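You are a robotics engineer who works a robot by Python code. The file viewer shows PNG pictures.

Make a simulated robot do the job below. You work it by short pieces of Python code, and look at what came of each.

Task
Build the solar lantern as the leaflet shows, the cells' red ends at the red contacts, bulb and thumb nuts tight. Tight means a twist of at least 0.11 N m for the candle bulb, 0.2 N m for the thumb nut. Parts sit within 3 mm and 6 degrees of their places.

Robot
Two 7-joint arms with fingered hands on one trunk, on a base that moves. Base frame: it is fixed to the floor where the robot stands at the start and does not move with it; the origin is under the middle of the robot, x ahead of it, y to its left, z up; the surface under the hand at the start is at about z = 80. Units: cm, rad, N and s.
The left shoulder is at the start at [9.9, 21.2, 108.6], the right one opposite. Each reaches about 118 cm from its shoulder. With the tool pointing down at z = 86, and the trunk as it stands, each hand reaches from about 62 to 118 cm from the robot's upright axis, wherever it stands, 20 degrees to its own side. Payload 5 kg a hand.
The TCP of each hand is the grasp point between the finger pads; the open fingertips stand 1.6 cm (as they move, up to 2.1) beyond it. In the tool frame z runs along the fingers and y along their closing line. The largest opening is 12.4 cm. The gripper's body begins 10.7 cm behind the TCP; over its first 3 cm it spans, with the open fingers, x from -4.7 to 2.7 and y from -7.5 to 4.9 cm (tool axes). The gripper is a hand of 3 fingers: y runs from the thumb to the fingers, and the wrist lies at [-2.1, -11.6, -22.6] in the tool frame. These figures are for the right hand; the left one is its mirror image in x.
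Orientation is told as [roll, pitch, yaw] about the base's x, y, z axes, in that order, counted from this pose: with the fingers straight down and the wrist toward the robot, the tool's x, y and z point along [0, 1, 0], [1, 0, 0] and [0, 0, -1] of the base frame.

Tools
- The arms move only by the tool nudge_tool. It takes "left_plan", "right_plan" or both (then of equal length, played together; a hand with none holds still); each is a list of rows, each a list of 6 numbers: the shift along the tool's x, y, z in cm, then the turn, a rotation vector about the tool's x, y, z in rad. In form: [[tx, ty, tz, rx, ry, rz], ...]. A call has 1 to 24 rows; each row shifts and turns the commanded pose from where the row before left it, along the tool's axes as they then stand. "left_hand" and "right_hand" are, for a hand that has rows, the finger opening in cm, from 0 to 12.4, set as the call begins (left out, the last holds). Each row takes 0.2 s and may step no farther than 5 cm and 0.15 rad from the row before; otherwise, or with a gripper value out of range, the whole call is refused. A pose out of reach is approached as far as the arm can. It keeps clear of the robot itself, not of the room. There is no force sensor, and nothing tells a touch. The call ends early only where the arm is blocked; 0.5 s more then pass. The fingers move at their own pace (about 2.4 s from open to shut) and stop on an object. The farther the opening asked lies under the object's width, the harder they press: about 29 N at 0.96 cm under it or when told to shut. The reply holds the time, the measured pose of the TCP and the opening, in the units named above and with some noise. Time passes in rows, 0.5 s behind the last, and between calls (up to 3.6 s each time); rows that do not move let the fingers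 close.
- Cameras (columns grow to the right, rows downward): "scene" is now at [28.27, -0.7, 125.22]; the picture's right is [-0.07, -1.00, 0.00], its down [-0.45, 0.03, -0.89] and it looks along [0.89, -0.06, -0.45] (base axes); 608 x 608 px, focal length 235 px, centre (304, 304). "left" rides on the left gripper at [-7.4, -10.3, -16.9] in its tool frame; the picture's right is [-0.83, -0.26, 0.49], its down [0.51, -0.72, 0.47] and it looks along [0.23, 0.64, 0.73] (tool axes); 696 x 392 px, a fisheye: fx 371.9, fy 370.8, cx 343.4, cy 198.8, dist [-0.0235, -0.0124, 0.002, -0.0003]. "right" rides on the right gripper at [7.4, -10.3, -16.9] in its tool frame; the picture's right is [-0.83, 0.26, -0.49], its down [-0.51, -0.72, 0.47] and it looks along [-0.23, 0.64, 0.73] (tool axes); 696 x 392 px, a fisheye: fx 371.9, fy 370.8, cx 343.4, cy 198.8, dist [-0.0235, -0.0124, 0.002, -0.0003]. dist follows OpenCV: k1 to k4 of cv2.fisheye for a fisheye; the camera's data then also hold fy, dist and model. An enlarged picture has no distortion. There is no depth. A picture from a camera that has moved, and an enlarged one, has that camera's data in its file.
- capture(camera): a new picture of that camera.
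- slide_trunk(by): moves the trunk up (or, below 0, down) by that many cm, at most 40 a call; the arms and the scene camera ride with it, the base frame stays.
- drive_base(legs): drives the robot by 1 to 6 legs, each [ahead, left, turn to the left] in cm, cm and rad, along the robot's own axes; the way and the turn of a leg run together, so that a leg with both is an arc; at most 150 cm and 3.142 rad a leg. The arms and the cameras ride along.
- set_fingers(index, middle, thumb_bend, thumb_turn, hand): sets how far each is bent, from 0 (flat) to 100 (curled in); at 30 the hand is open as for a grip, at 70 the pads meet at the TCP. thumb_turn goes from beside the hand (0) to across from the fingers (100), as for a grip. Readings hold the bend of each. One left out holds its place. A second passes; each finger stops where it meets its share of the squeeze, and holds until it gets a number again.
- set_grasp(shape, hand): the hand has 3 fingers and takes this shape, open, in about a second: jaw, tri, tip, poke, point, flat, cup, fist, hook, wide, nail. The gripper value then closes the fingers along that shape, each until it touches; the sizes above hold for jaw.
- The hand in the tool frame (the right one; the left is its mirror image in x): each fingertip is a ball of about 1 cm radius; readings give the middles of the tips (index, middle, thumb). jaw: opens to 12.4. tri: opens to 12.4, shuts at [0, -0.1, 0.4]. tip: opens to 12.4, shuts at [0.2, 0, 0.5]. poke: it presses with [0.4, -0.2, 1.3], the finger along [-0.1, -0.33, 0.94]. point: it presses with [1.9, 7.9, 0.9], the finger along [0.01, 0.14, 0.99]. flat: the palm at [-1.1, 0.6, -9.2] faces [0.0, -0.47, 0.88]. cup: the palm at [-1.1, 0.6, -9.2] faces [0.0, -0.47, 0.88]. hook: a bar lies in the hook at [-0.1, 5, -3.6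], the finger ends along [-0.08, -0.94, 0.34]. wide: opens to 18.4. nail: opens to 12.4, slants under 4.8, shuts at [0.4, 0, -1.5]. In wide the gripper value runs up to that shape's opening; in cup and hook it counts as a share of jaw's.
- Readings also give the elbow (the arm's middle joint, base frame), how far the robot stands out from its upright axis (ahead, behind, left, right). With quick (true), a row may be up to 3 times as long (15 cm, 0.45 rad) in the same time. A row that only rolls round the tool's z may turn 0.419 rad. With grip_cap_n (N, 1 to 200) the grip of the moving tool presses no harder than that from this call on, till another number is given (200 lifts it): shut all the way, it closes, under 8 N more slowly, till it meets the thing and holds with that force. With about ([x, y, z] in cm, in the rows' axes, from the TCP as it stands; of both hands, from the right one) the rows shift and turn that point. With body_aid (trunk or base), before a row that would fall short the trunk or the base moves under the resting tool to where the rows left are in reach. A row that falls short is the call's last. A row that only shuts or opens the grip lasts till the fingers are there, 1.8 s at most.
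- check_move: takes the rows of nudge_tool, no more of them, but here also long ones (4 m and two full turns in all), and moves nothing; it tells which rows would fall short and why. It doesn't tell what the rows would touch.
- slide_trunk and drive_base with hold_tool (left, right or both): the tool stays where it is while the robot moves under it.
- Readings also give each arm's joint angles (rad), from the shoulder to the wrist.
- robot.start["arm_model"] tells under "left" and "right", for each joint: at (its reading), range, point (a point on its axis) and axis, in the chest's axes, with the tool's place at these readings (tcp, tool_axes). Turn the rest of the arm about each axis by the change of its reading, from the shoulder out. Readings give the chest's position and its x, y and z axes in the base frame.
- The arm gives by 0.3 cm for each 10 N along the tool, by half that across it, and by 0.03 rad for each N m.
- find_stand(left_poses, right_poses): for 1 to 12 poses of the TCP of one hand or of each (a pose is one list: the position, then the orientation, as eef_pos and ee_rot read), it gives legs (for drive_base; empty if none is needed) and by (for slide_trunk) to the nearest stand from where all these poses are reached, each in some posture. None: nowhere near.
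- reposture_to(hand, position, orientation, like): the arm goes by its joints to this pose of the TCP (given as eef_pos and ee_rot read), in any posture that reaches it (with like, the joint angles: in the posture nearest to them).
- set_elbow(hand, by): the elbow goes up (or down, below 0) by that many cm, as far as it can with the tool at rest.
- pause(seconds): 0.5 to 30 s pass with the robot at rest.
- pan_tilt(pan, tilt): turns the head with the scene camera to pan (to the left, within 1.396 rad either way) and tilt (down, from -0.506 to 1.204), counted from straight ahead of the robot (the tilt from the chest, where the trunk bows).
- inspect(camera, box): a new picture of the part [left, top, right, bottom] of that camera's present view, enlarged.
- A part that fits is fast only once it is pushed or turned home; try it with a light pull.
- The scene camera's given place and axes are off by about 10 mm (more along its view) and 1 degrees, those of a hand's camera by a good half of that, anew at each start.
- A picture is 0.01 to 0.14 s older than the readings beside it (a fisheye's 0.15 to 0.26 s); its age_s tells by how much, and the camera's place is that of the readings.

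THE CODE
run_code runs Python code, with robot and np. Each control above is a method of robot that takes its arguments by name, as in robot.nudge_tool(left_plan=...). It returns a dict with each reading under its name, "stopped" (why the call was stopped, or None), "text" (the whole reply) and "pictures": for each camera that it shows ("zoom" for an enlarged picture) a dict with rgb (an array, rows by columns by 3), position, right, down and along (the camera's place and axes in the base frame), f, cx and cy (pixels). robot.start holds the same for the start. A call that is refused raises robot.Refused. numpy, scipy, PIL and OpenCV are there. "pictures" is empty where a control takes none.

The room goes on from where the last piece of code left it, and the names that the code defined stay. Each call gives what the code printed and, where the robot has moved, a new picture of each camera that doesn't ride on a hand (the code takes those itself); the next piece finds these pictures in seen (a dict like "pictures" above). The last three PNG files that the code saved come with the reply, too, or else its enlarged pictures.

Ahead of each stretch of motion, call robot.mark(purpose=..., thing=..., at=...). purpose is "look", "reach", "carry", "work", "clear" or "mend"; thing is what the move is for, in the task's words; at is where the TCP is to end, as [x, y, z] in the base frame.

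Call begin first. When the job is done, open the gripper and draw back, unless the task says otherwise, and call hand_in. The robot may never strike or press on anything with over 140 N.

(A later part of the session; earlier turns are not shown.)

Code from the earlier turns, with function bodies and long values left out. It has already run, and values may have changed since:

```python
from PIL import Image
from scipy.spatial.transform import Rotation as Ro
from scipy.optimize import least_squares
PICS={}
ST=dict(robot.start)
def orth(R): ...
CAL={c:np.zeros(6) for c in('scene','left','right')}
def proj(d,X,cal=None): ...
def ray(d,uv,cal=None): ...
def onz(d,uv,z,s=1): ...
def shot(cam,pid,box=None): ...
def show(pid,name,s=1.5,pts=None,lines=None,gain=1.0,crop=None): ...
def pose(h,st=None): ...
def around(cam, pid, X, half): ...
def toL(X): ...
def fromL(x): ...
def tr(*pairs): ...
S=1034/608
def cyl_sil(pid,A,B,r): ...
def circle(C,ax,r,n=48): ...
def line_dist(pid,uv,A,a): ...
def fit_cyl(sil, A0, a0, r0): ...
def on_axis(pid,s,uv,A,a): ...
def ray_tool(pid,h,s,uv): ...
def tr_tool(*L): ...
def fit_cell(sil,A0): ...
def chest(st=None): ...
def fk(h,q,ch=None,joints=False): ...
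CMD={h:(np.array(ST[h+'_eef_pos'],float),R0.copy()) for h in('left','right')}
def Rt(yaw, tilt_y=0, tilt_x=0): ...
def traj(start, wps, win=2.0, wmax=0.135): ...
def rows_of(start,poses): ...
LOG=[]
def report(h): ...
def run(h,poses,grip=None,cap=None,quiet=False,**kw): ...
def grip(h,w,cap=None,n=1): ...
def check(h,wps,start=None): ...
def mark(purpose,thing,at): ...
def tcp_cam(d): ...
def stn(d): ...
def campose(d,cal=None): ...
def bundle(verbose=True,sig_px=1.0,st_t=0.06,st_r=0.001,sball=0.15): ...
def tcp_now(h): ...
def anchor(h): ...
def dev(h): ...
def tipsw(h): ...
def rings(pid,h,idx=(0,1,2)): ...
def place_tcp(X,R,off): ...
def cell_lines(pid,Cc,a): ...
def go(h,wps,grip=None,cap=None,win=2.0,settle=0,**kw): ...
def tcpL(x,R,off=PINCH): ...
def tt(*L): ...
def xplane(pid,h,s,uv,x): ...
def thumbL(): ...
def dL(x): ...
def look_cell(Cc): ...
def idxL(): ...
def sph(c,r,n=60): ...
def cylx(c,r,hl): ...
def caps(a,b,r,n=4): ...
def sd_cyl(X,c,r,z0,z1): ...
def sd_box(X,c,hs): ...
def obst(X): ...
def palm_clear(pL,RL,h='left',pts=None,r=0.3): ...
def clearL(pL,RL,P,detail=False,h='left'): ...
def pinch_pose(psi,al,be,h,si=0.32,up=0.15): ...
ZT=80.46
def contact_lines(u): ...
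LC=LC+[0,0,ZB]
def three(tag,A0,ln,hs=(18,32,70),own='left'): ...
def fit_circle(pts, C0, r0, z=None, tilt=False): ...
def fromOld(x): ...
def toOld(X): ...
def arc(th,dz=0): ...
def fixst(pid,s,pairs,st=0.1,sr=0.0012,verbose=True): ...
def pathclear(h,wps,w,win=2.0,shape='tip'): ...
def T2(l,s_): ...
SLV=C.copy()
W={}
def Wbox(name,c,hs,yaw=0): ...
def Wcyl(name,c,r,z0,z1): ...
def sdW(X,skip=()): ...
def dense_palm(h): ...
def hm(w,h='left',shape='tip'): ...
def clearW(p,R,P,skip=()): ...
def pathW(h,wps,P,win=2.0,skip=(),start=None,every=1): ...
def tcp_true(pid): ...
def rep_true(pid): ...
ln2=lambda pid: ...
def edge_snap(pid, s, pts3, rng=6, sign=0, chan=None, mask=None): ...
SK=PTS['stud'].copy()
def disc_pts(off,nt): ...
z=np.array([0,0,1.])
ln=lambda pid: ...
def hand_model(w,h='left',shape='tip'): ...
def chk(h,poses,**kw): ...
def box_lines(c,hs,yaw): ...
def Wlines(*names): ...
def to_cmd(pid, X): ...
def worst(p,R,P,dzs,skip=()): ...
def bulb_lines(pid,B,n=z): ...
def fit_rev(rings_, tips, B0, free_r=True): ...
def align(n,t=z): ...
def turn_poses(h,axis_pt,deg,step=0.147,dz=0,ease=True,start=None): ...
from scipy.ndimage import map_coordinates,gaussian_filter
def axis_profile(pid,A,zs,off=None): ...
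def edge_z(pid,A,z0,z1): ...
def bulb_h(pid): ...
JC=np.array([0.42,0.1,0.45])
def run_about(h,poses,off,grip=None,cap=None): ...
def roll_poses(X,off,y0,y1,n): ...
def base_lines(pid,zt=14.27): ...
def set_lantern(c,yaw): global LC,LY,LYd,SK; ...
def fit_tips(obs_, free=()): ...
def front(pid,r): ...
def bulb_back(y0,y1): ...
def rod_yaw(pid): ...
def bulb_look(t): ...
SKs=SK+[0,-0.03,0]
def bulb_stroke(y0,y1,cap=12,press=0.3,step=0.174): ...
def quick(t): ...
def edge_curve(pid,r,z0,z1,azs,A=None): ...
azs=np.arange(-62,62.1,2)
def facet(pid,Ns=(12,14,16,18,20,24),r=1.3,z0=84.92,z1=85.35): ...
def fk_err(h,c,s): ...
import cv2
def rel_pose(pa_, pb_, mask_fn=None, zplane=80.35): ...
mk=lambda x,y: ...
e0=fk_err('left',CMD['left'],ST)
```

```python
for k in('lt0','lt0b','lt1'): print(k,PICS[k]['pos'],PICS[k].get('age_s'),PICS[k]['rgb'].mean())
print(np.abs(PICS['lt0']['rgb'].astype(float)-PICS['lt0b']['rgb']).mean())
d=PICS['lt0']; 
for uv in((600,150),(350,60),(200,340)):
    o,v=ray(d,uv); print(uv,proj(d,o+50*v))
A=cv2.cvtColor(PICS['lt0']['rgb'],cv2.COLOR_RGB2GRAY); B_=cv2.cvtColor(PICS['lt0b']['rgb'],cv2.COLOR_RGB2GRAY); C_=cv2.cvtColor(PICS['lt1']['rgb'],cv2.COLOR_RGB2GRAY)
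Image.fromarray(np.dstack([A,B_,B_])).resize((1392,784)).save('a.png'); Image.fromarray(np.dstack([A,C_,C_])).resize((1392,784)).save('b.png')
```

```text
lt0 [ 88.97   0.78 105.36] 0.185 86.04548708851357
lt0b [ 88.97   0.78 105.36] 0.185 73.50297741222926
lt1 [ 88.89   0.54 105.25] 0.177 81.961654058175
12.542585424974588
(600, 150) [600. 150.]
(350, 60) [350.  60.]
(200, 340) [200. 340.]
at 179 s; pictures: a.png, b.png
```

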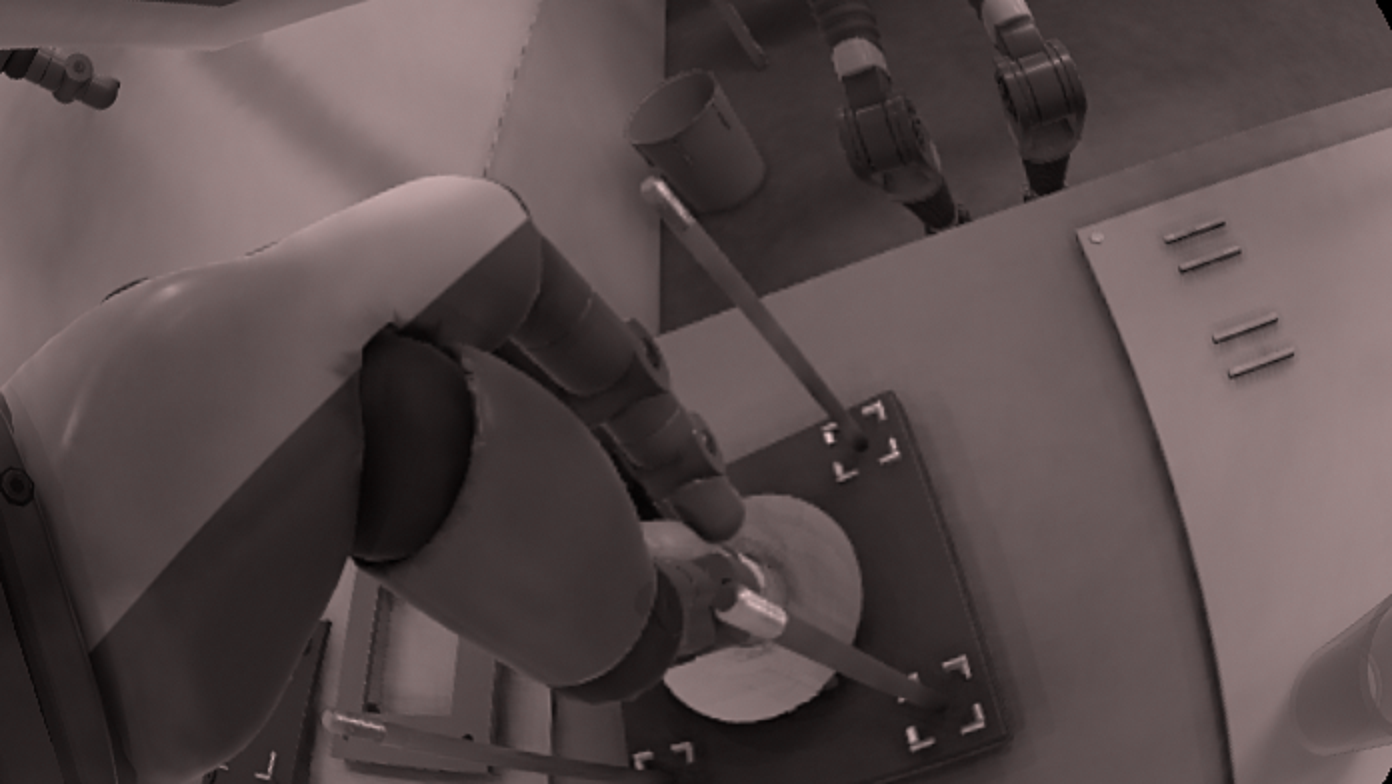

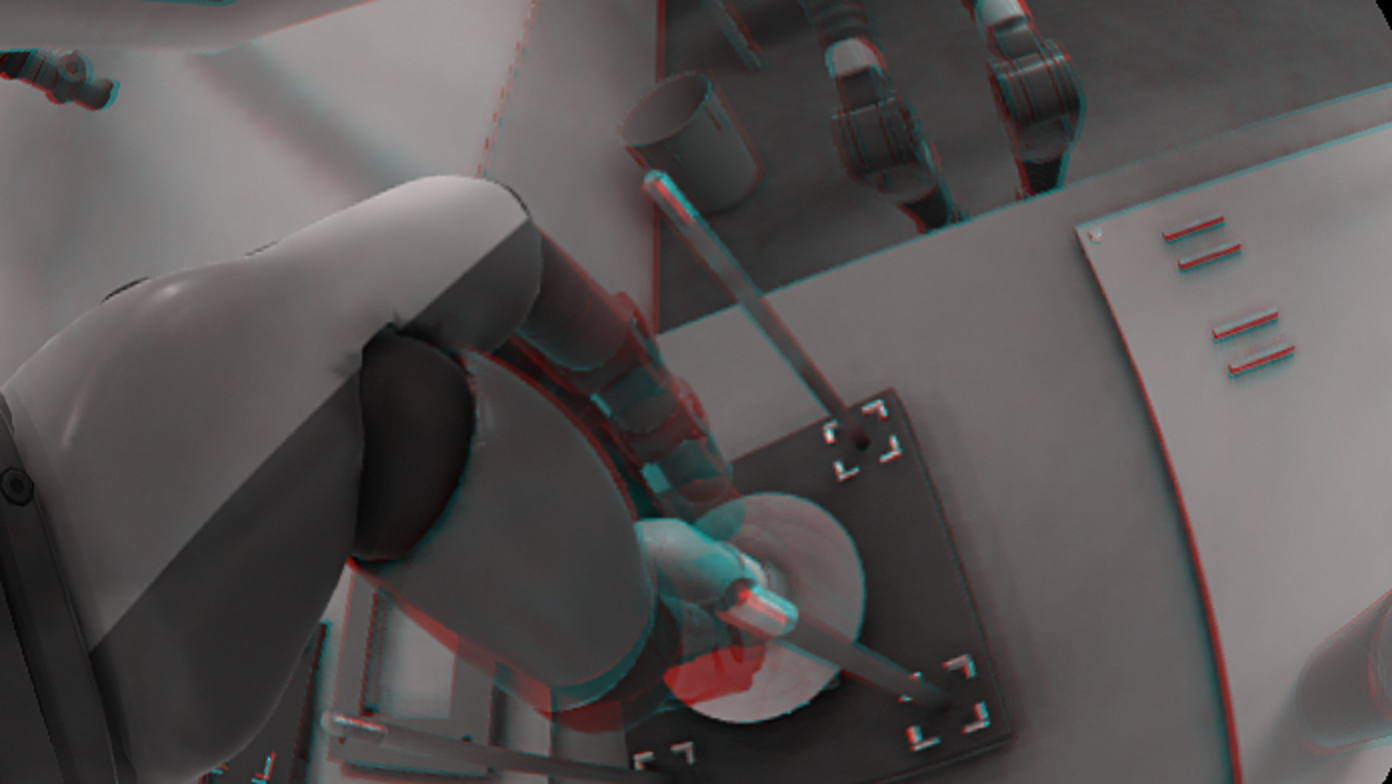

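```python
def norm_img(pid):
    g=np.log(PICS[pid]['rgb'].astype(float).mean(2)+8); g=gaussian_filter(g,1.0)-gaussian_filter(g,5.0); return np.clip(128+g*260,0,255).astype(np.uint8)
def rel_pose(pa_,pb_,mask_fn=None,zplane=80.35):
    A=norm_img(pa_); Bg=norm_img(pb_)
    m=np.zeros_like(A); yy,xx=np.mgrid[:A.shape[0],:A.shape[1]]; m[mask_fn(xx*1.5,yy*1.5)]=255
    f=cv2.goodFeaturesToTrack(A,150,0.03,7,mask=m); g,st,_=cv2.calcOpticalFlowPyrLK(A,Bg,f,None,winSize=(17,17),maxLevel=1)
    f=f[st[:,0]==1,0]+0.5; g=g[st[:,0]==1,0]+0.5; d=PICS[pa_]; X=[]
    for uv in f:
        o,v=ray(d,uv); t=(zplane-o[2])/v[2] if v[2]<0 else 150; P=o+v*t
        if v[2]>=0 or P[0]<63 or P[1]<-68: t=min(200,(25-o[2])/v[2]) if v[2]<0 else 150; P=o+v*t
        X.append(P)
    X=np.array(X); key=stn(d); base=CAL.get(key,np.zeros(6))
    def res(x): cal=dict(CAL); cal[key]=base+x; return (proj(d,X,cal)-g).ravel()
    q=least_squares(res,np.zeros(6),loss='soft_l1',f_scale=0.1); print('n',len(X),'shift',q.x[:3],'rot deg',np.degrees(q.x[3:]),'med res',np.median(np.abs(q.fun)).round(3)); return q.x
rel_pose('lt0','lt0b',mk); x=rel_pose('lt0','lt1',mk); rel_pose('lt0b','lt1',mk)
c=PICS['lt0']['pos']; print('tcp shift',x[:3]+np.cross(x[3:],CMD['left'][0]-c))
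```

```text
n 41 shift [ 0.002 -0.003 -0.   ] rot deg [ 0.004  0.004 -0.001] med res 0.013
n 41 shift [ 0.078 -0.326 -0.149] rot deg [ 0.307 -0.02  -0.629] med res 0.23
n 44 shift [ 0.072 -0.316 -0.152] rot deg [ 0.295 -0.023 -0.626] med res 0.279
tcp shift [-0.035 -0.159 -0.21 ]
at 179 s; pictures: none, as the robot has not moved
```

```python
JC2=np.array([0.25,0.1,0.45]); G=SKs+[0,0,85.06+3.3]
ps=[(place_tcp(G,Rt(-160),JC),Rt(-160))]+roll_poses(G,JC,-160,-45,11)+[(place_tcp(G,Rt(-45),JC2),Rt(-45))]
mark('work','candle bulb',ps[-1][0]); run_about('left',ps,JC)
e_free=fk_err('left',CMD['left'],ST); print('free',e_free)
G2=G-[0,0,0.3]; ys=[-47,-51,-56,-61,-66,-71,-75,-77,-77,-77]
ps=[CMD['left']]*3+[(place_tcp(G2,Rt(-45),JC2),Rt(-45))]+[(place_tcp(G2,Rt(y),JC2),Rt(y)) for y in ys]
run_about('left',ps,JC2,grip=0,cap=22); yaw=-77
print('held',fk_err('left',CMD['left'],ST),ST['left_bend'])
quick('19'); print(facet('sb19',(16,))); bulb_look('19'); shot('left','lt2'); show('lt2','b.png')
```

```text
left t 181.5 pos [ 81.56 -10.57  88.79] err [-0.194  0.027 -0.02 ] rot err(deg) [-0.284 -0.041  0.137] w 2.83 stopped None
free (array([-0.033,  0.077, -0.1  ]), array([-0.275,  0.102,  0.161]))
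left t 185.5 pos [ 81.67 -10.36  88.7 ] err [-0.065  0.09   0.19 ] rot err(deg) [-0.197 -0.164  0.338] w 1.18 stopped None
held (array([-0.018,  0.112,  0.221]), array([-0.287, -0.099,  0.575])) [66.0, 68.0, 66.0, 100.0]
   rim 86.475 bottom 85.105 disc 83.83 rod -0.125 [[-0.9, 1.61, 0.47], [1.61, 1.4, 0.39], [-0.49, -1.5, 0.31]]
[(16, np.float64(0.0098), np.float64(11.2))]
rim 86.475 bottom 85.1 disc 83.83 rod {'NL': np.float64(-0.125)}
at 186 s; pictures: scene, a.png, c.png, b.png
```

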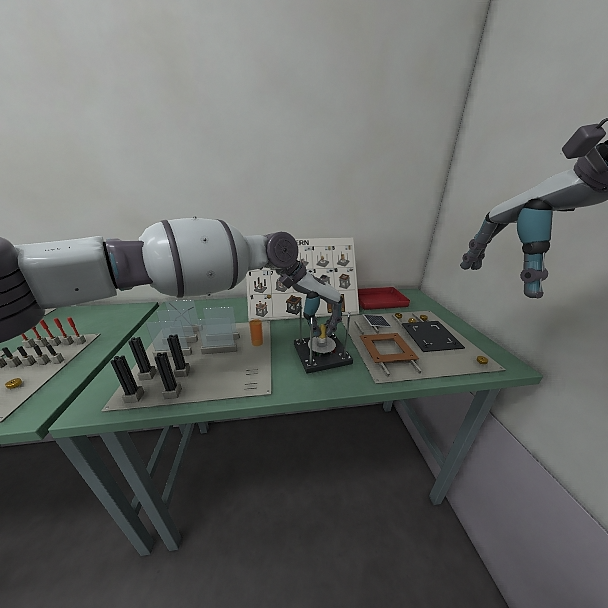

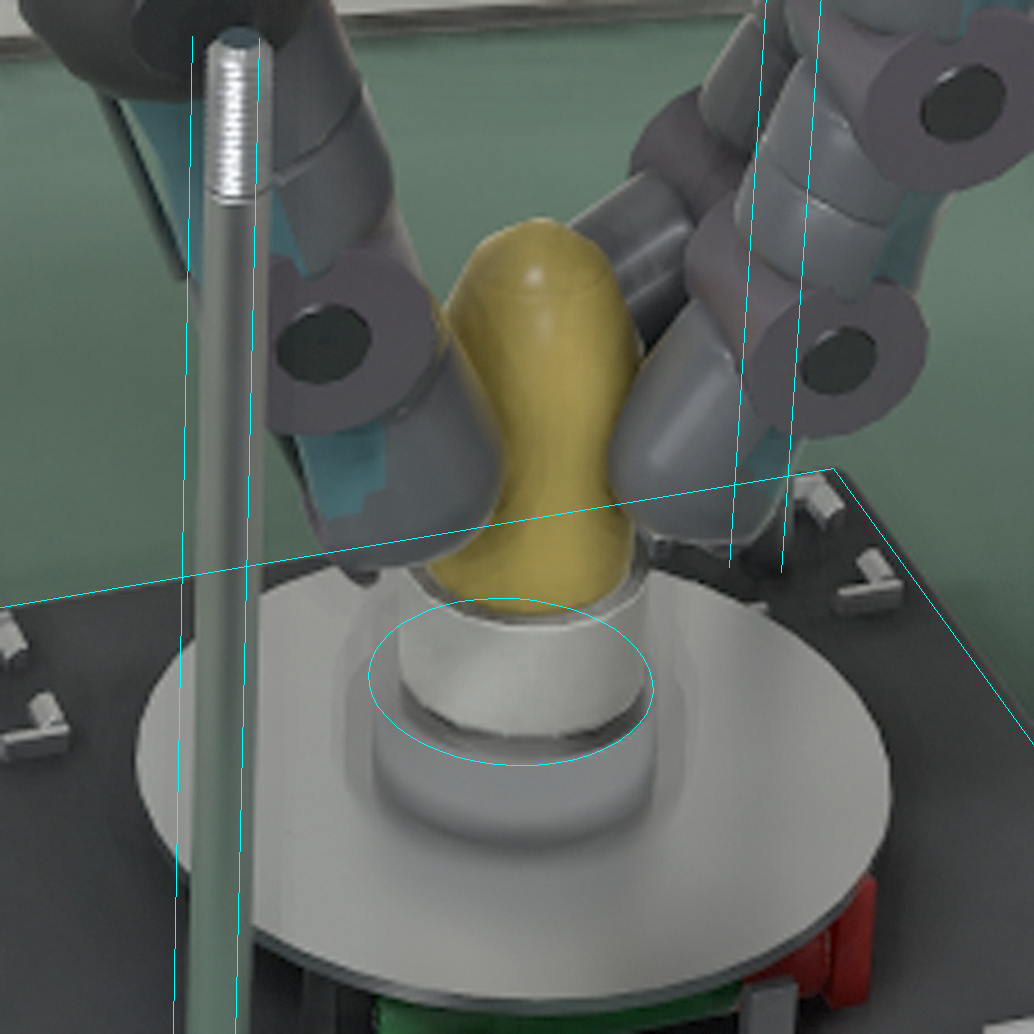

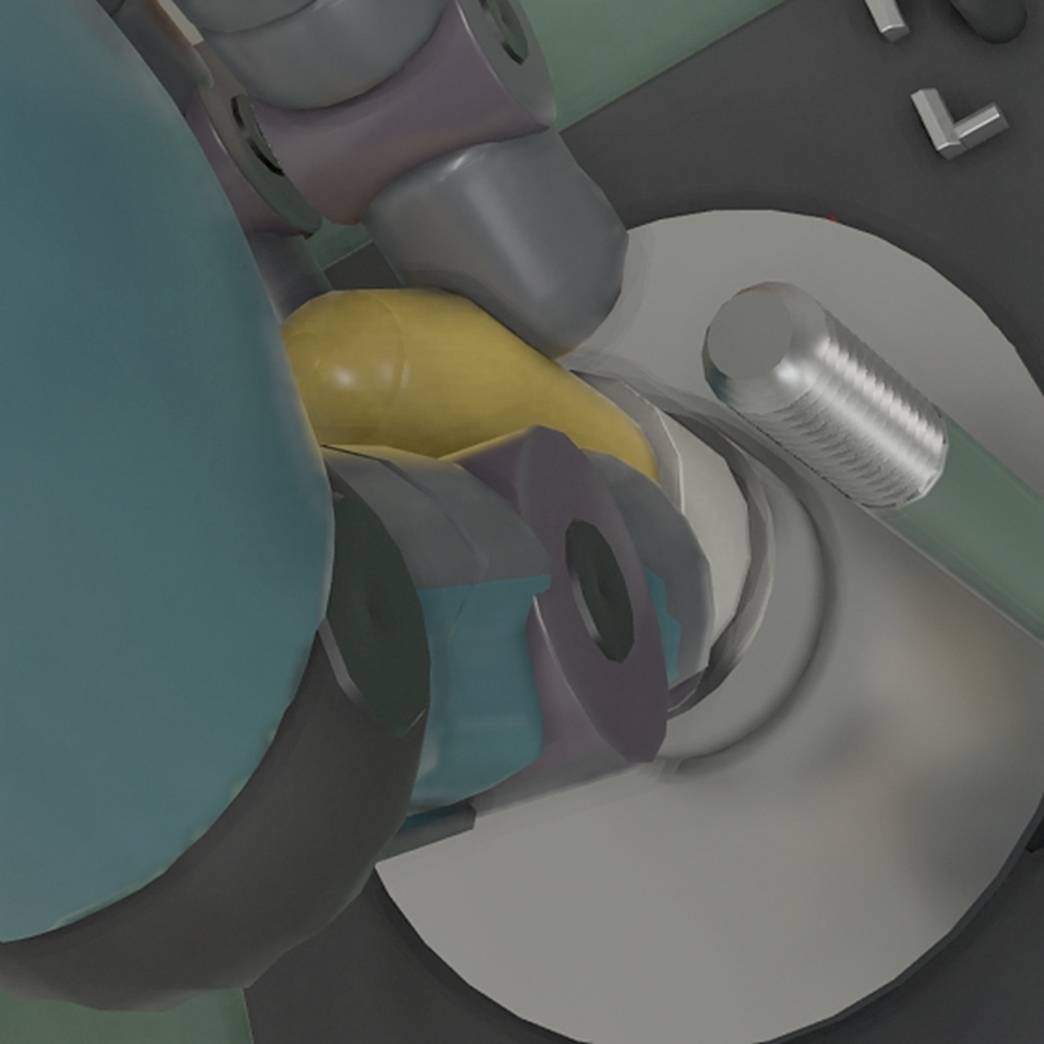

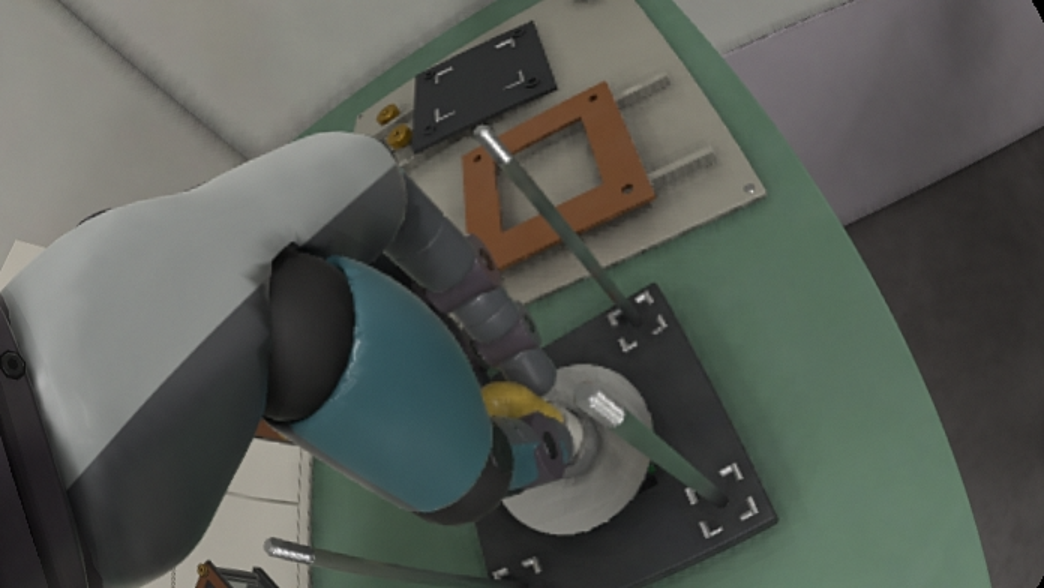

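```python
e0=fk_err('left',CMD['left'],ST)
mark('clear','candle bulb',CMD['left'][0])
run('left',[CMD['left']]*2,grip=2.9,cap=40)
print(e0,fk_err('left',CMD['left'],ST),ST['left_fingertips'])
shot('left','lt3')
mk2=lambda x,y:((x>520)&(x<800)&(y>10)&(y<215)&~((x<600)&(y>130)))|((x>400)&(x<520)&(y<122)&(y>30))|((x>160)&(x<300)&(y>560))|((x>800)&(y<260)&(x<1000))
x=rel_pose('lt2','lt3',mk2,81.2); print('tcp shift',x[:3]+np.cross(x[3:],CMD['left'][0]-PICS['lt2']['pos']))
quick('20'); print(facet('sb20',(16,))); show('sb20','a.png',s=1.7,gain=1.4)
around('scene','ssl2',SLV+[0,0,4],22); show('ssl2','b.png',s=1.7,lines=[circle(SLV,z,1.82),circle(SLV+[0,0,7.58],z,1.82)])
```

```text
left t 187.1 pos [ 81.66 -10.36  88.44] err [-0.075  0.09  -0.07 ] rot err(deg) [-0.069  0.043  0.109] w 3.13 stopped None
(array([-0.018,  0.112,  0.221]), array([-0.287, -0.099,  0.575])) (array([-0.162,  0.087, -0.039]), array([-0.011,  0.021,  0.131])) [[-0.8, 2.55, 0.37], [1.5, 2.39, 0.39], [-0.02, -2.55, 0.28]]
n 48 shift [-0.005  0.067 -0.169] rot deg [-0.01   0.405 -0.433] med res 0.202
tcp shift [-0.19  -0.009 -0.236]
   rim 86.48 bottom 85.105 disc 83.83 rod -0.13 [[-0.8, 2.55, 0.37], [1.5, 2.39, 0.39], [-0.02, -2.55, 0.28]]
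[(16, np.float64(0.0085), np.float64(-11.0))]
at 187 s; pictures: scene, a.png, b.png
```

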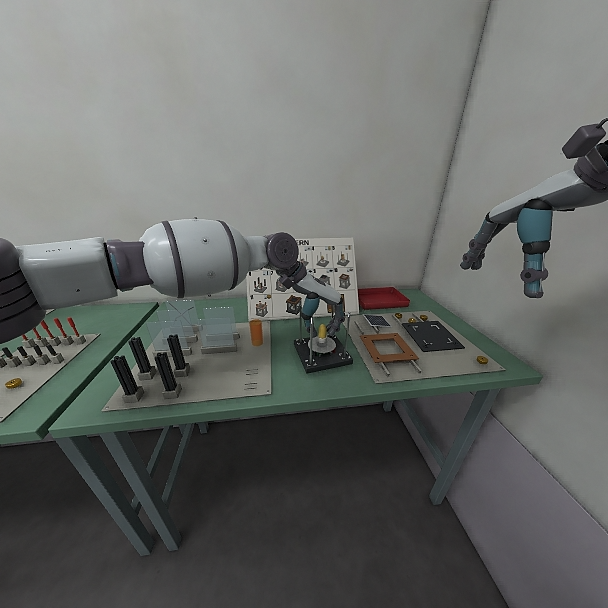

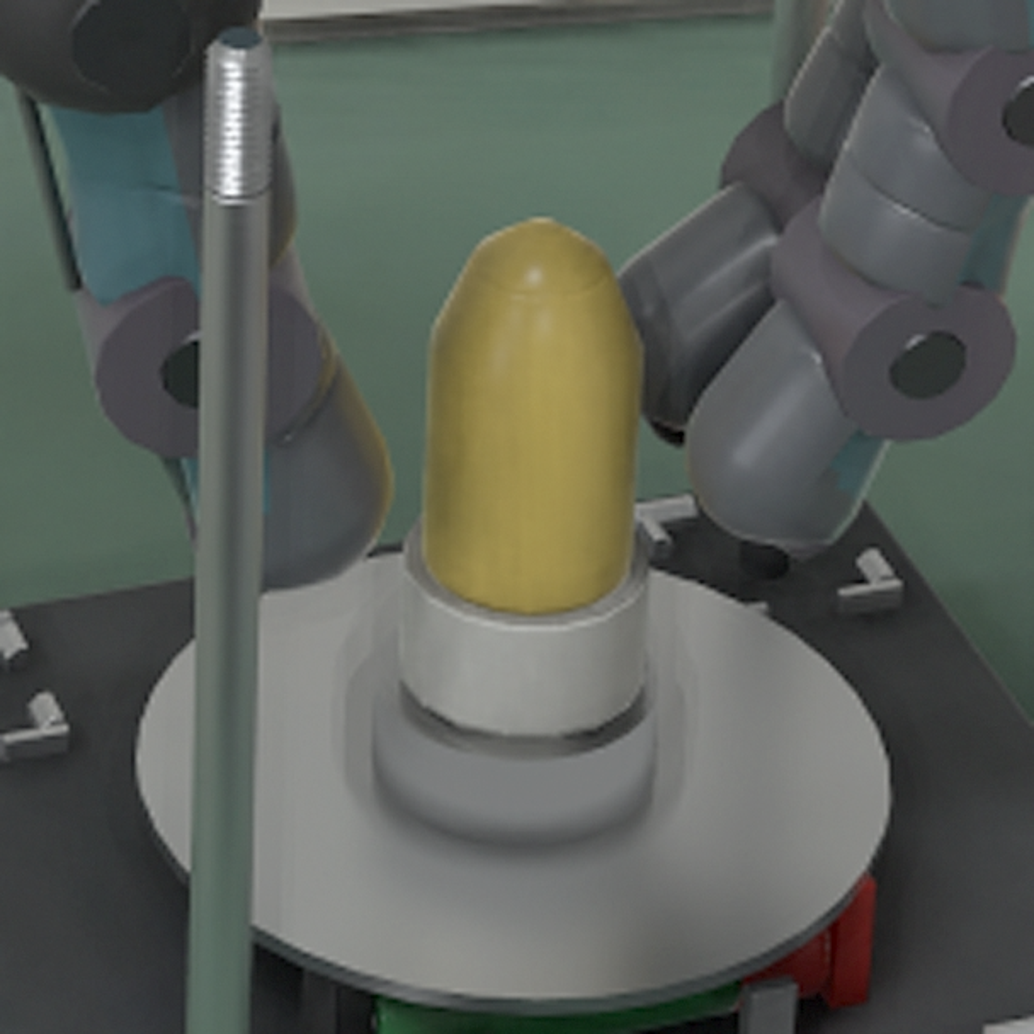

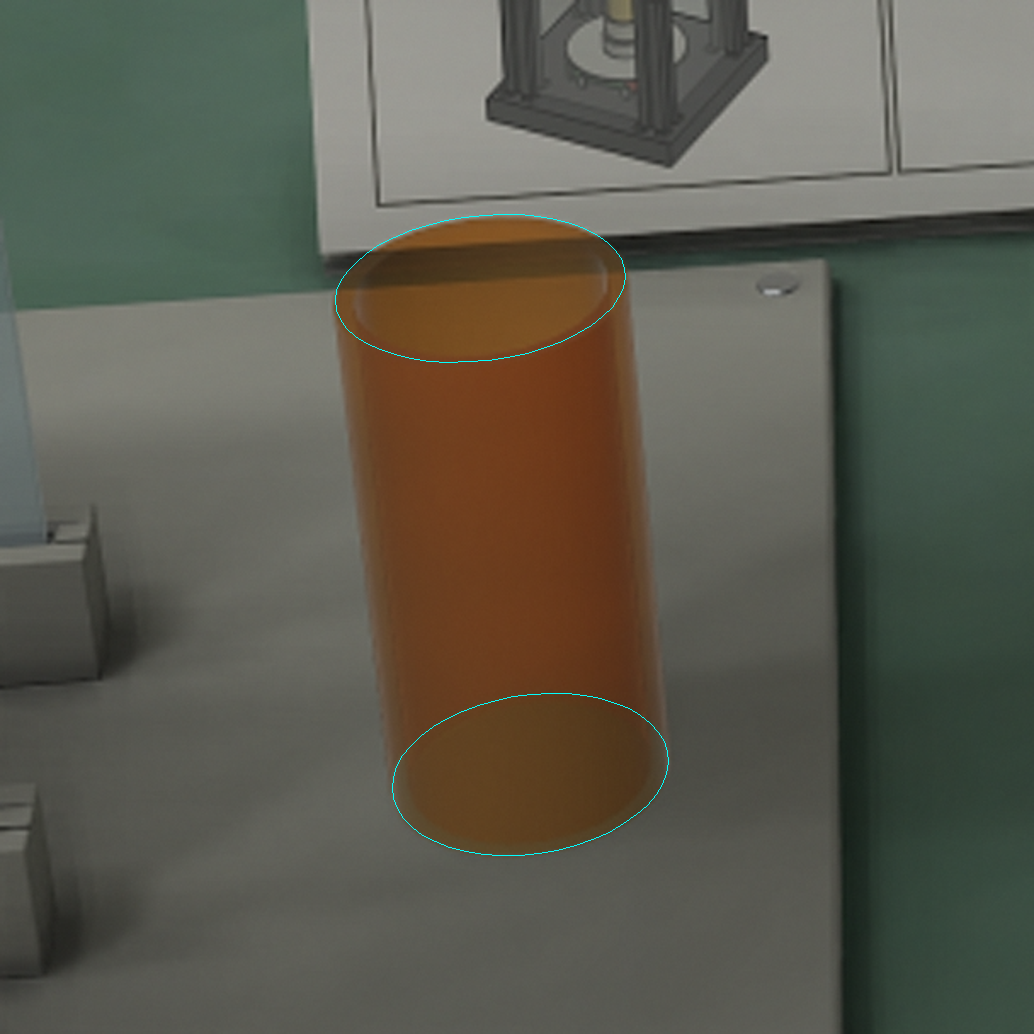

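```python
W.pop('bulb',None); Wcyl('bulbL',SK,1.3,85,90.6)
JS=np.array([0.38,0.08,0.45]); Rs=Rt(5); psl=place_tcp(SLV+[0,0,6.2],Rs,JS); p0=CMD['left'][0]
wps=[(p0+[0,0,4],None,2.2),([82.2,-9.5,98.5],Rt(-62),3.5,0.147),([85,0,100],Rt(-28),4,0.147),(psl+[0,-0.5,7],Rs,3.5,0.147),(psl+[0,0,1.5],None,2.5),(psl,None,1.0)]
ps=pathW('left',wps,hm(5.4,shape='jaw')); check('left',wps)
```

```text
[ 81.7 -10.5  89. ] [('ttip', 1.44, 'bulbL'), ('tdist', 1.49, 'bulbL')]
[ 81.7 -10.4  90.6] [('ttip', 1.44, 'bulbL'), ('tdist', 1.49, 'bulbL')]
[ 81.8 -10.3  93. ] [('mid', 1.94, 'rodFR'), ('itip', 2.04, 'bulbL')]
[82.  -9.9 96. ] [('mid', 1.54, 'rodFR'), ('tdist', 2.8, 'rodNL')]
[82.4 -8.7 98.2] [('mid', 2.9, 'rodFR'), ('ttip', 3.54, 'rodNL')]
[83.  -6.7 98.9] [('mid', 3.53, 'rodFL'), ('ttip', 4.17, 'rodFL')]
[83.7 -4.5 99.3] [('mid', 2.17, 'rodFL'), ('itip', 2.86, 'rodFL')]
[84.3 -2.3 99.6] [('itip', 2.04, 'rodFL'), ('idist', 2.13, 'rodFL')]
[85.  -0.1 99.6] [('itip', 2.8, 'rodFL'), ('idist', 2.93, 'rodFL')]
[85.8  1.9 98.6] [('itip', 4.44, 'rodFL'), ('idist', 4.57, 'rodFL')]
[86.6  3.9 97.1] [('itip', 6.72, 'rodFL'), ('idist', 6.75, 'rodFL')]
[87.3  5.8 95.7] [('mid', 6.37, 'sleeve'), ('itip', 6.87, 'sleeve')]
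[88.   7.4 94.1] [('mid', 4.81, 'sleeve'), ('itip', 5.03, 'sleeve')]
[88.2  8.2 92. ] [('mid', 3.0, 'sleeve'), ('ttip', 3.03, 'sleeve')]
[88.2  8.4 89.7] [('mid', 1.37, 'sleeve'), ('ttip', 1.38, 'sleeve')]
[88.2  8.5 88.1] [('ttip', 1.01, 'sleeve'), ('tdist', 1.06, 'sleeve')]
[88.2  8.5 87.3] [('ttip', 1.01, 'sleeve'), ('tdist', 1.06, 'sleeve')]
[88.2  8.5 87.1] [('ttip', 1.01, 'sleeve'), ('tdist', 1.06, 'sleeve')]
18 every row is in reach
left fingertips at the last pose, as now bent (base frame): [[90.7, 7.9, 86.7], [90.4, 10.2, 86.7], [85.6, 8.3, 86.8]]
at 187 s; pictures: scene
```

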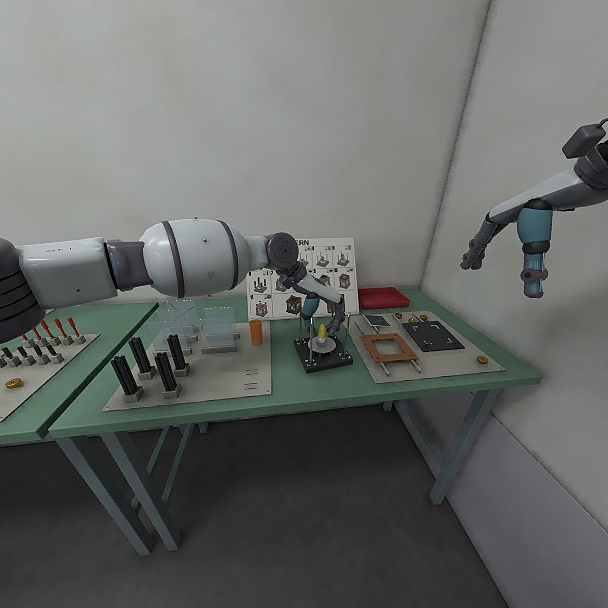

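```python
wps=[(p0+[0,0,4],None,2.2),([82.2,-9.5,98.5],Rt(-62),3.5,0.147),([85,0,100],Rt(-28),4,0.147),(psl+[0,-0.5,7],Rs,3.5,0.147),(psl+[0,0,3.5],None,2.0)]
mark('reach','sleeve',psl)
go('left',wps,grip=5.4,cap=30,settle=1)
dev('left')
sl_lines=lambda pid,B,n=z:[circle(B,n,1.82),circle(B+7.58*n,n,1.82),circle(B+7.58*n,n,1.58)]
around('left','lsl3',SLV+[0,0,5],90); show('lsl3','a.png',lines=sl_lines('lsl3',SLV))
around('scene','sm3',LC+[0,0,7],36); show('sm3','b.png',s=1.7,gain=1.4,lines=base_lines('sm3'))
around('right','rm3',LC+[0,0,7],60); show('rm3','c.png',s=1.5,gain=1.4,lines=base_lines('rm3'))
```

```text
left t 190.6 pos [88.17  8.67 90.58] err [-0.049  0.194 -0.03 ] rot err(deg) [-0.028 -0.347 -0.13 ] w 5.32 stopped None
  dev left [88.155  8.556 90.552] off [-0.064  0.081 -0.058] [-0.195 -0.298 -0.082]
at 191 s; pictures: scene, a.png, b.png, c.png
```

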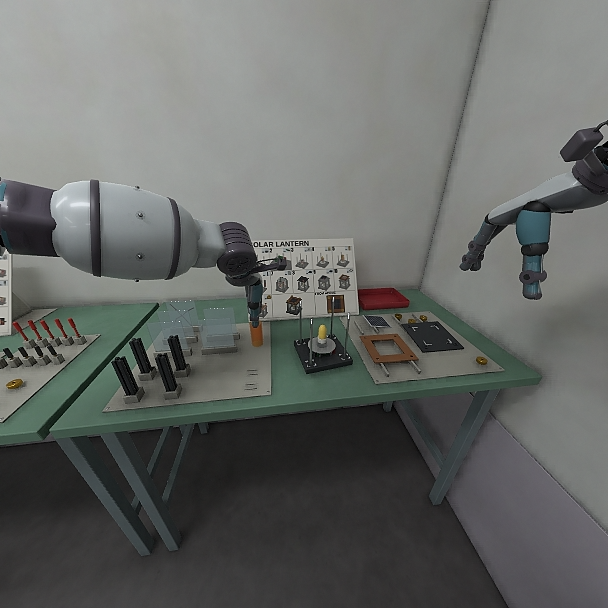

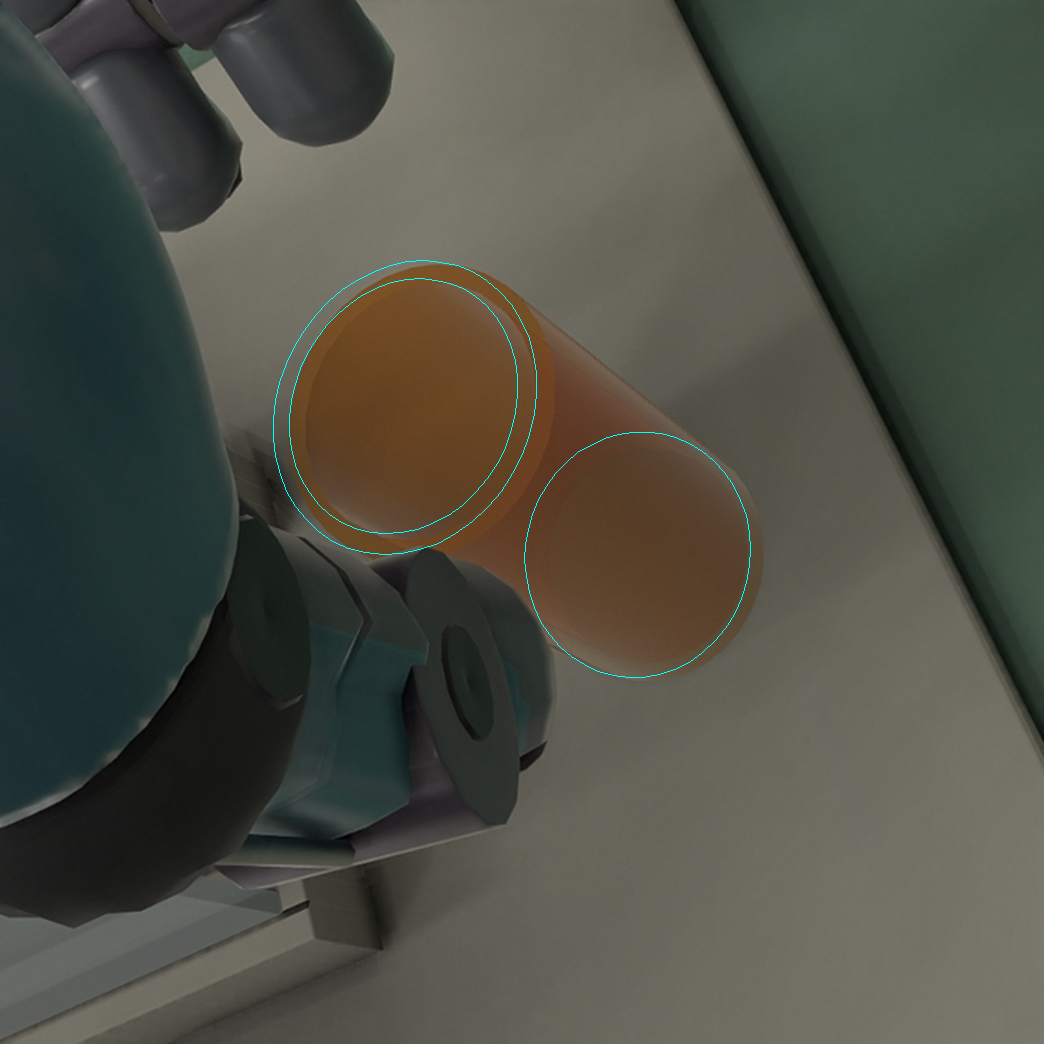

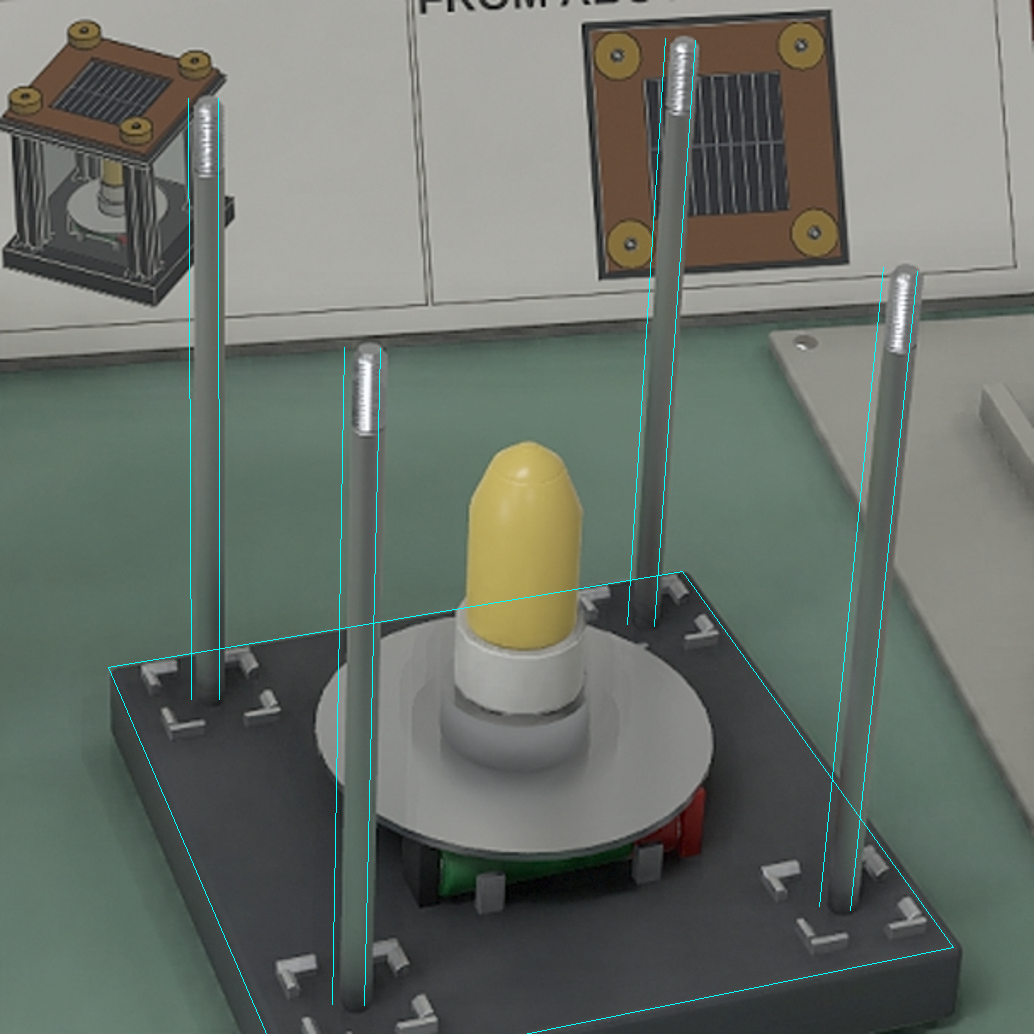

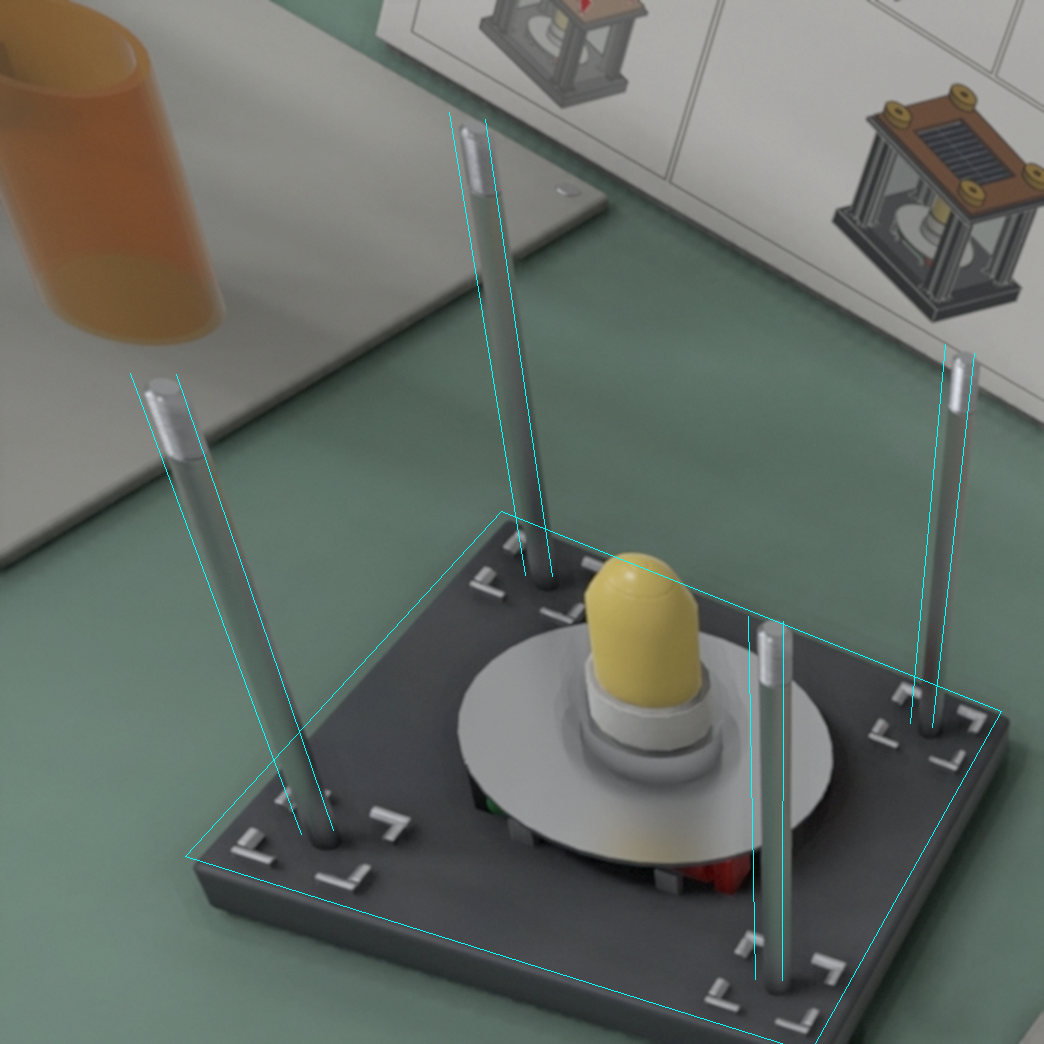

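```python
x=fit_tips([('sm3',S,{'FL':(208,99),'NL':(370,348),'NR':(906,270),'FR':(685,41)}),('rm3',1.5,{'NL':(162,386),'NR':(776,627),'FR':(966,356),'FL':(473,126)})],('rm3',))
set_lantern(x[:2],x[2]); Wcyl('bulbL',SK,1.3,85,90.6)
u=proj('lsl3',SLV+[0,0,7.58])*1.5; X=onz('lsl3',u+[17,2],ZT+7.58,1.5); Xc=to_cmd('lsl3',X); print(X,Xc,SLV)
tg=np.array([(Xc[0]+SLV[0])/2,(Xc[1]*2+SLV[1])/3,ZT+6.2]); psl=place_tcp(tg,Rs,JS)
mark('reach','sleeve',psl)
go('left',[(psl+[0,0,1.5],None,1.5),(psl,None,1.0)],win=1.5)
grip('left',0,cap=10)
around('left','lsl4',SLV+[0,0,5],95); show('lsl4','a.png',lines=sl_lines('lsl4',SLV),gain=1.3)
around('scene','ssl4',SLV+[0,0,4],22); show('ssl4','b.png',s=1.7,lines=sl_lines('ssl4',SLV),gain=1.3)
```

```text
LC [ 81.976 -10.541] yaw 12.902530470489737 shift [0.087 0.105 0.024] res [ 0.1  0.9 -0.3  0.6  1.1 -0.6 -0.7 -1.   0.9  1.1  0.2  1.  -0.3 -1.3  0.9 -0.3  0.2  0.3 -1.1]
[88.151  8.649 88.04 ] [88.202  8.576 88.098] [88.265  8.861 80.46 ]
left t 191.9 pos [88.16  8.42 87.07] err [-0.027  0.134 -0.04 ] rot err(deg) [-0.028 -0.347 -0.13 ] w 5.32 stopped None
left t 193.6 pos [88.17  8.43 87.11] err [-0.017  0.144  0.   ] rot err(deg) [-0.028 -0.347 -0.13 ] w 3.07 stopped None
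  tips [[-0.73, 2.37, 0.47], [1.55, 2.45, 0.46], [0.04, -2.53, 0.32]] bend [61.0, 60.0, 60.0, 100.0]
at 194 s; pictures: scene, a.png, b.png
```

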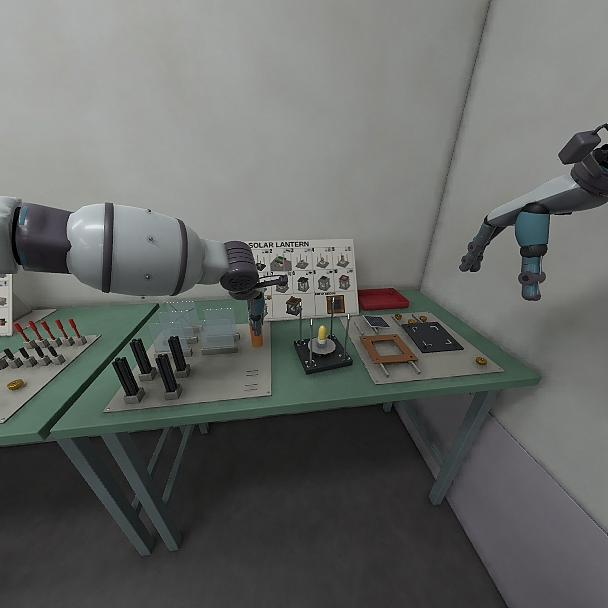

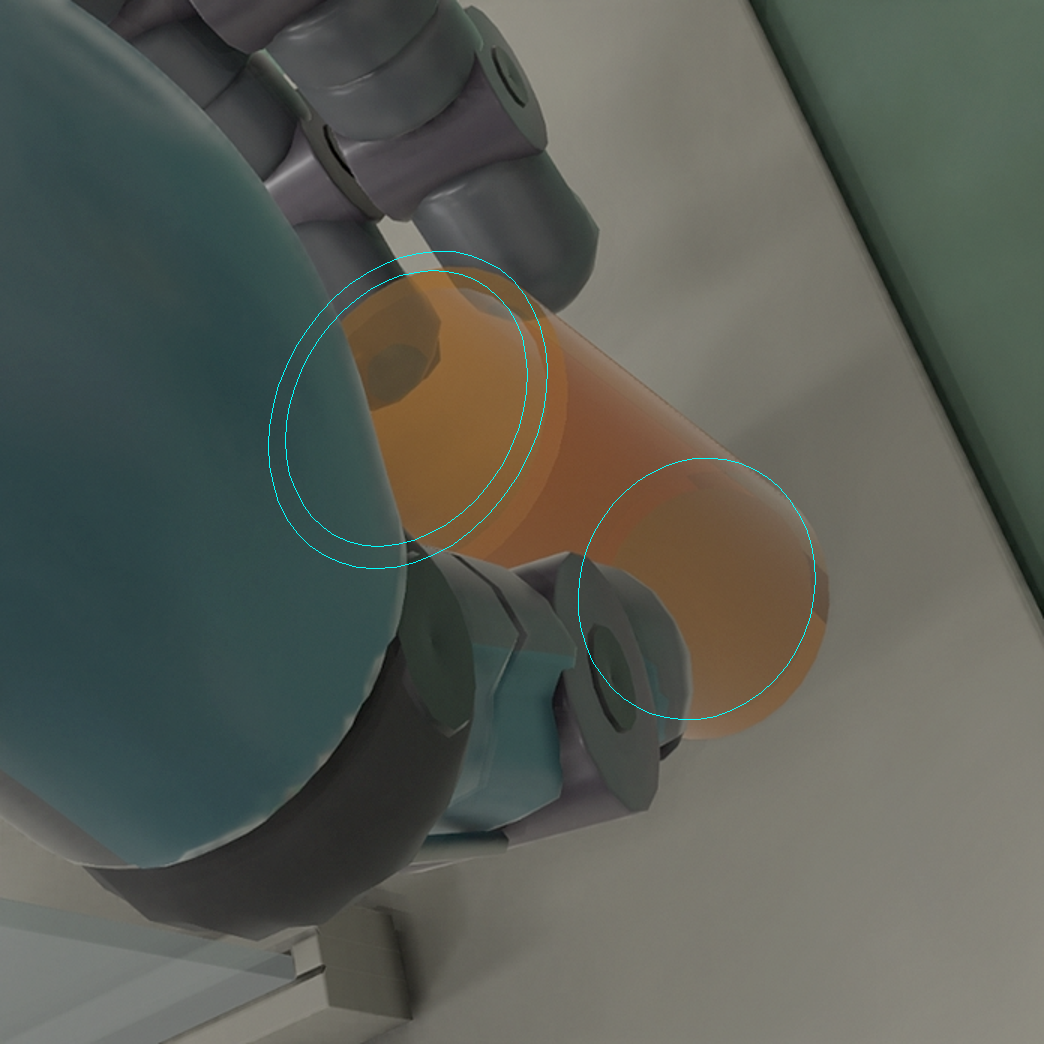

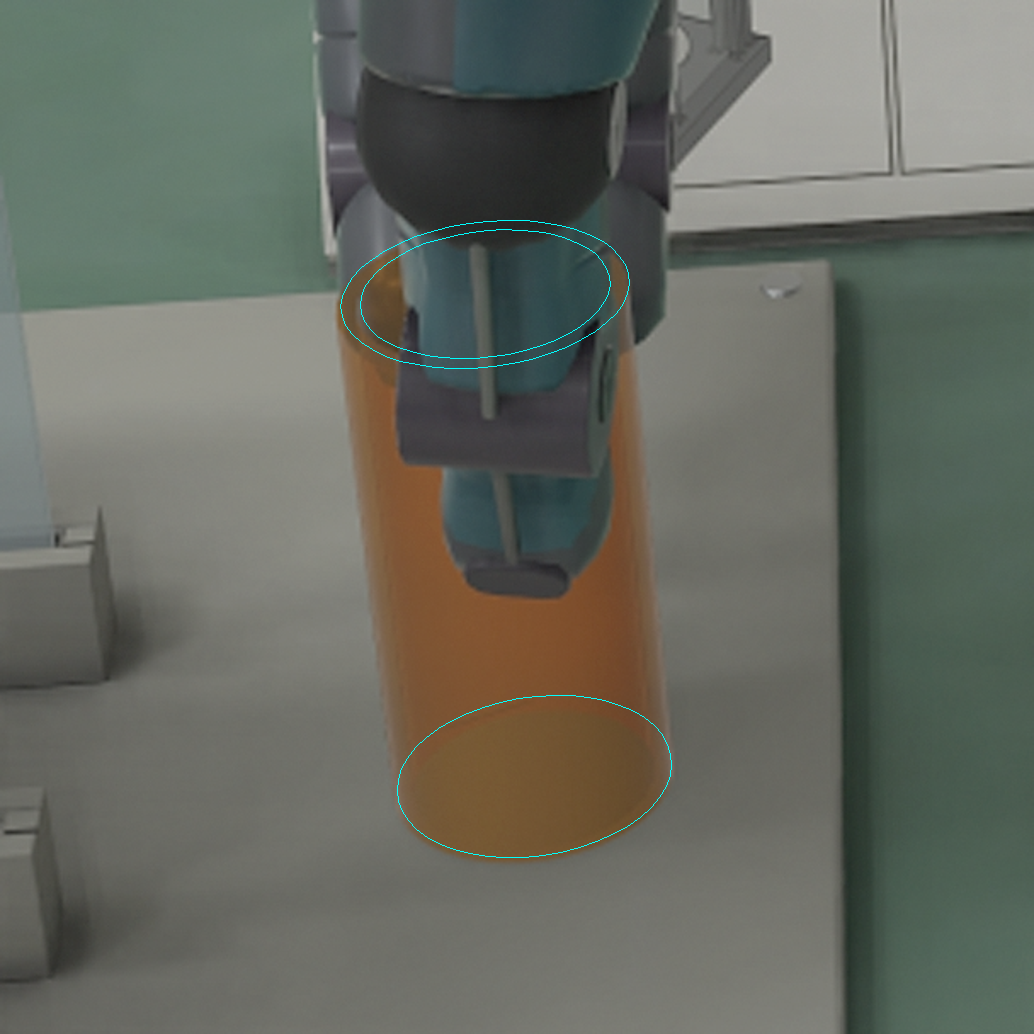

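```python
SO=np.array([0.45,0.03,6.65]); W.pop('sleeve',None)
P=hm(3.1,shape='jaw'); P['sl']=np.vstack([circle(SO-[0,0,k],z,1.82,30) for k in np.arange(0,7.6,0.5)])
Rs2=Rt(10); p0=CMD['left'][0]; pa=place_tcp(SK+[0,0,89.8],Rs2,SO)
wps=[(p0+[0,0,2],None,1.5),(p0+[-2,-2.5,11],None,3.5),(fromL([0.3,8,17.6]),Rs2,3.5),(pa+[0,0,3.0],None,3),(pa,None,1.5)]
ps=traj(CMD['left'],wps); 
for p,R in ps: d=clearW(p,R,P); k=min(d,key=lambda k:d[k][0]); print(np.round(p,1),k,d[k])
```

```text
[88.2  8.3 87.5] mid (4.34, 'paneR2')
[88.1  8.2 88.8] mid (4.43, 'paneR2')
[87.7  7.7 91.3] mid (4.92, 'paneR2')
[87.   6.8 94.5] sl (6.31, 'paneR1')
[86.   5.5 97.2] sl (7.43, 'paneR1')
[84.5  3.3 98.5] sl (6.26, 'rodFL')
[82.6  0.5 99. ] itip (3.86, 'rodFL')
[81.2 -2.4 99.4] itip (2.57, 'rodFL')
[81.  -5.3 99.6] itip (2.52, 'rodFL')
[81.5 -8.2 99.5] sl (2.25, 'bulbL')
[ 81.9 -10.3  99.1] sl (1.82, 'bulbL')
[ 82.1 -11.   97.9] sl (0.86, 'bulbL')
[ 82.1 -11.   96.8] sl (0.52, 'bulbL')
[ 82.1 -11.   96.4] sl (0.52, 'bulbL')
at 194 s; pictures: none, as the robot has not moved
```

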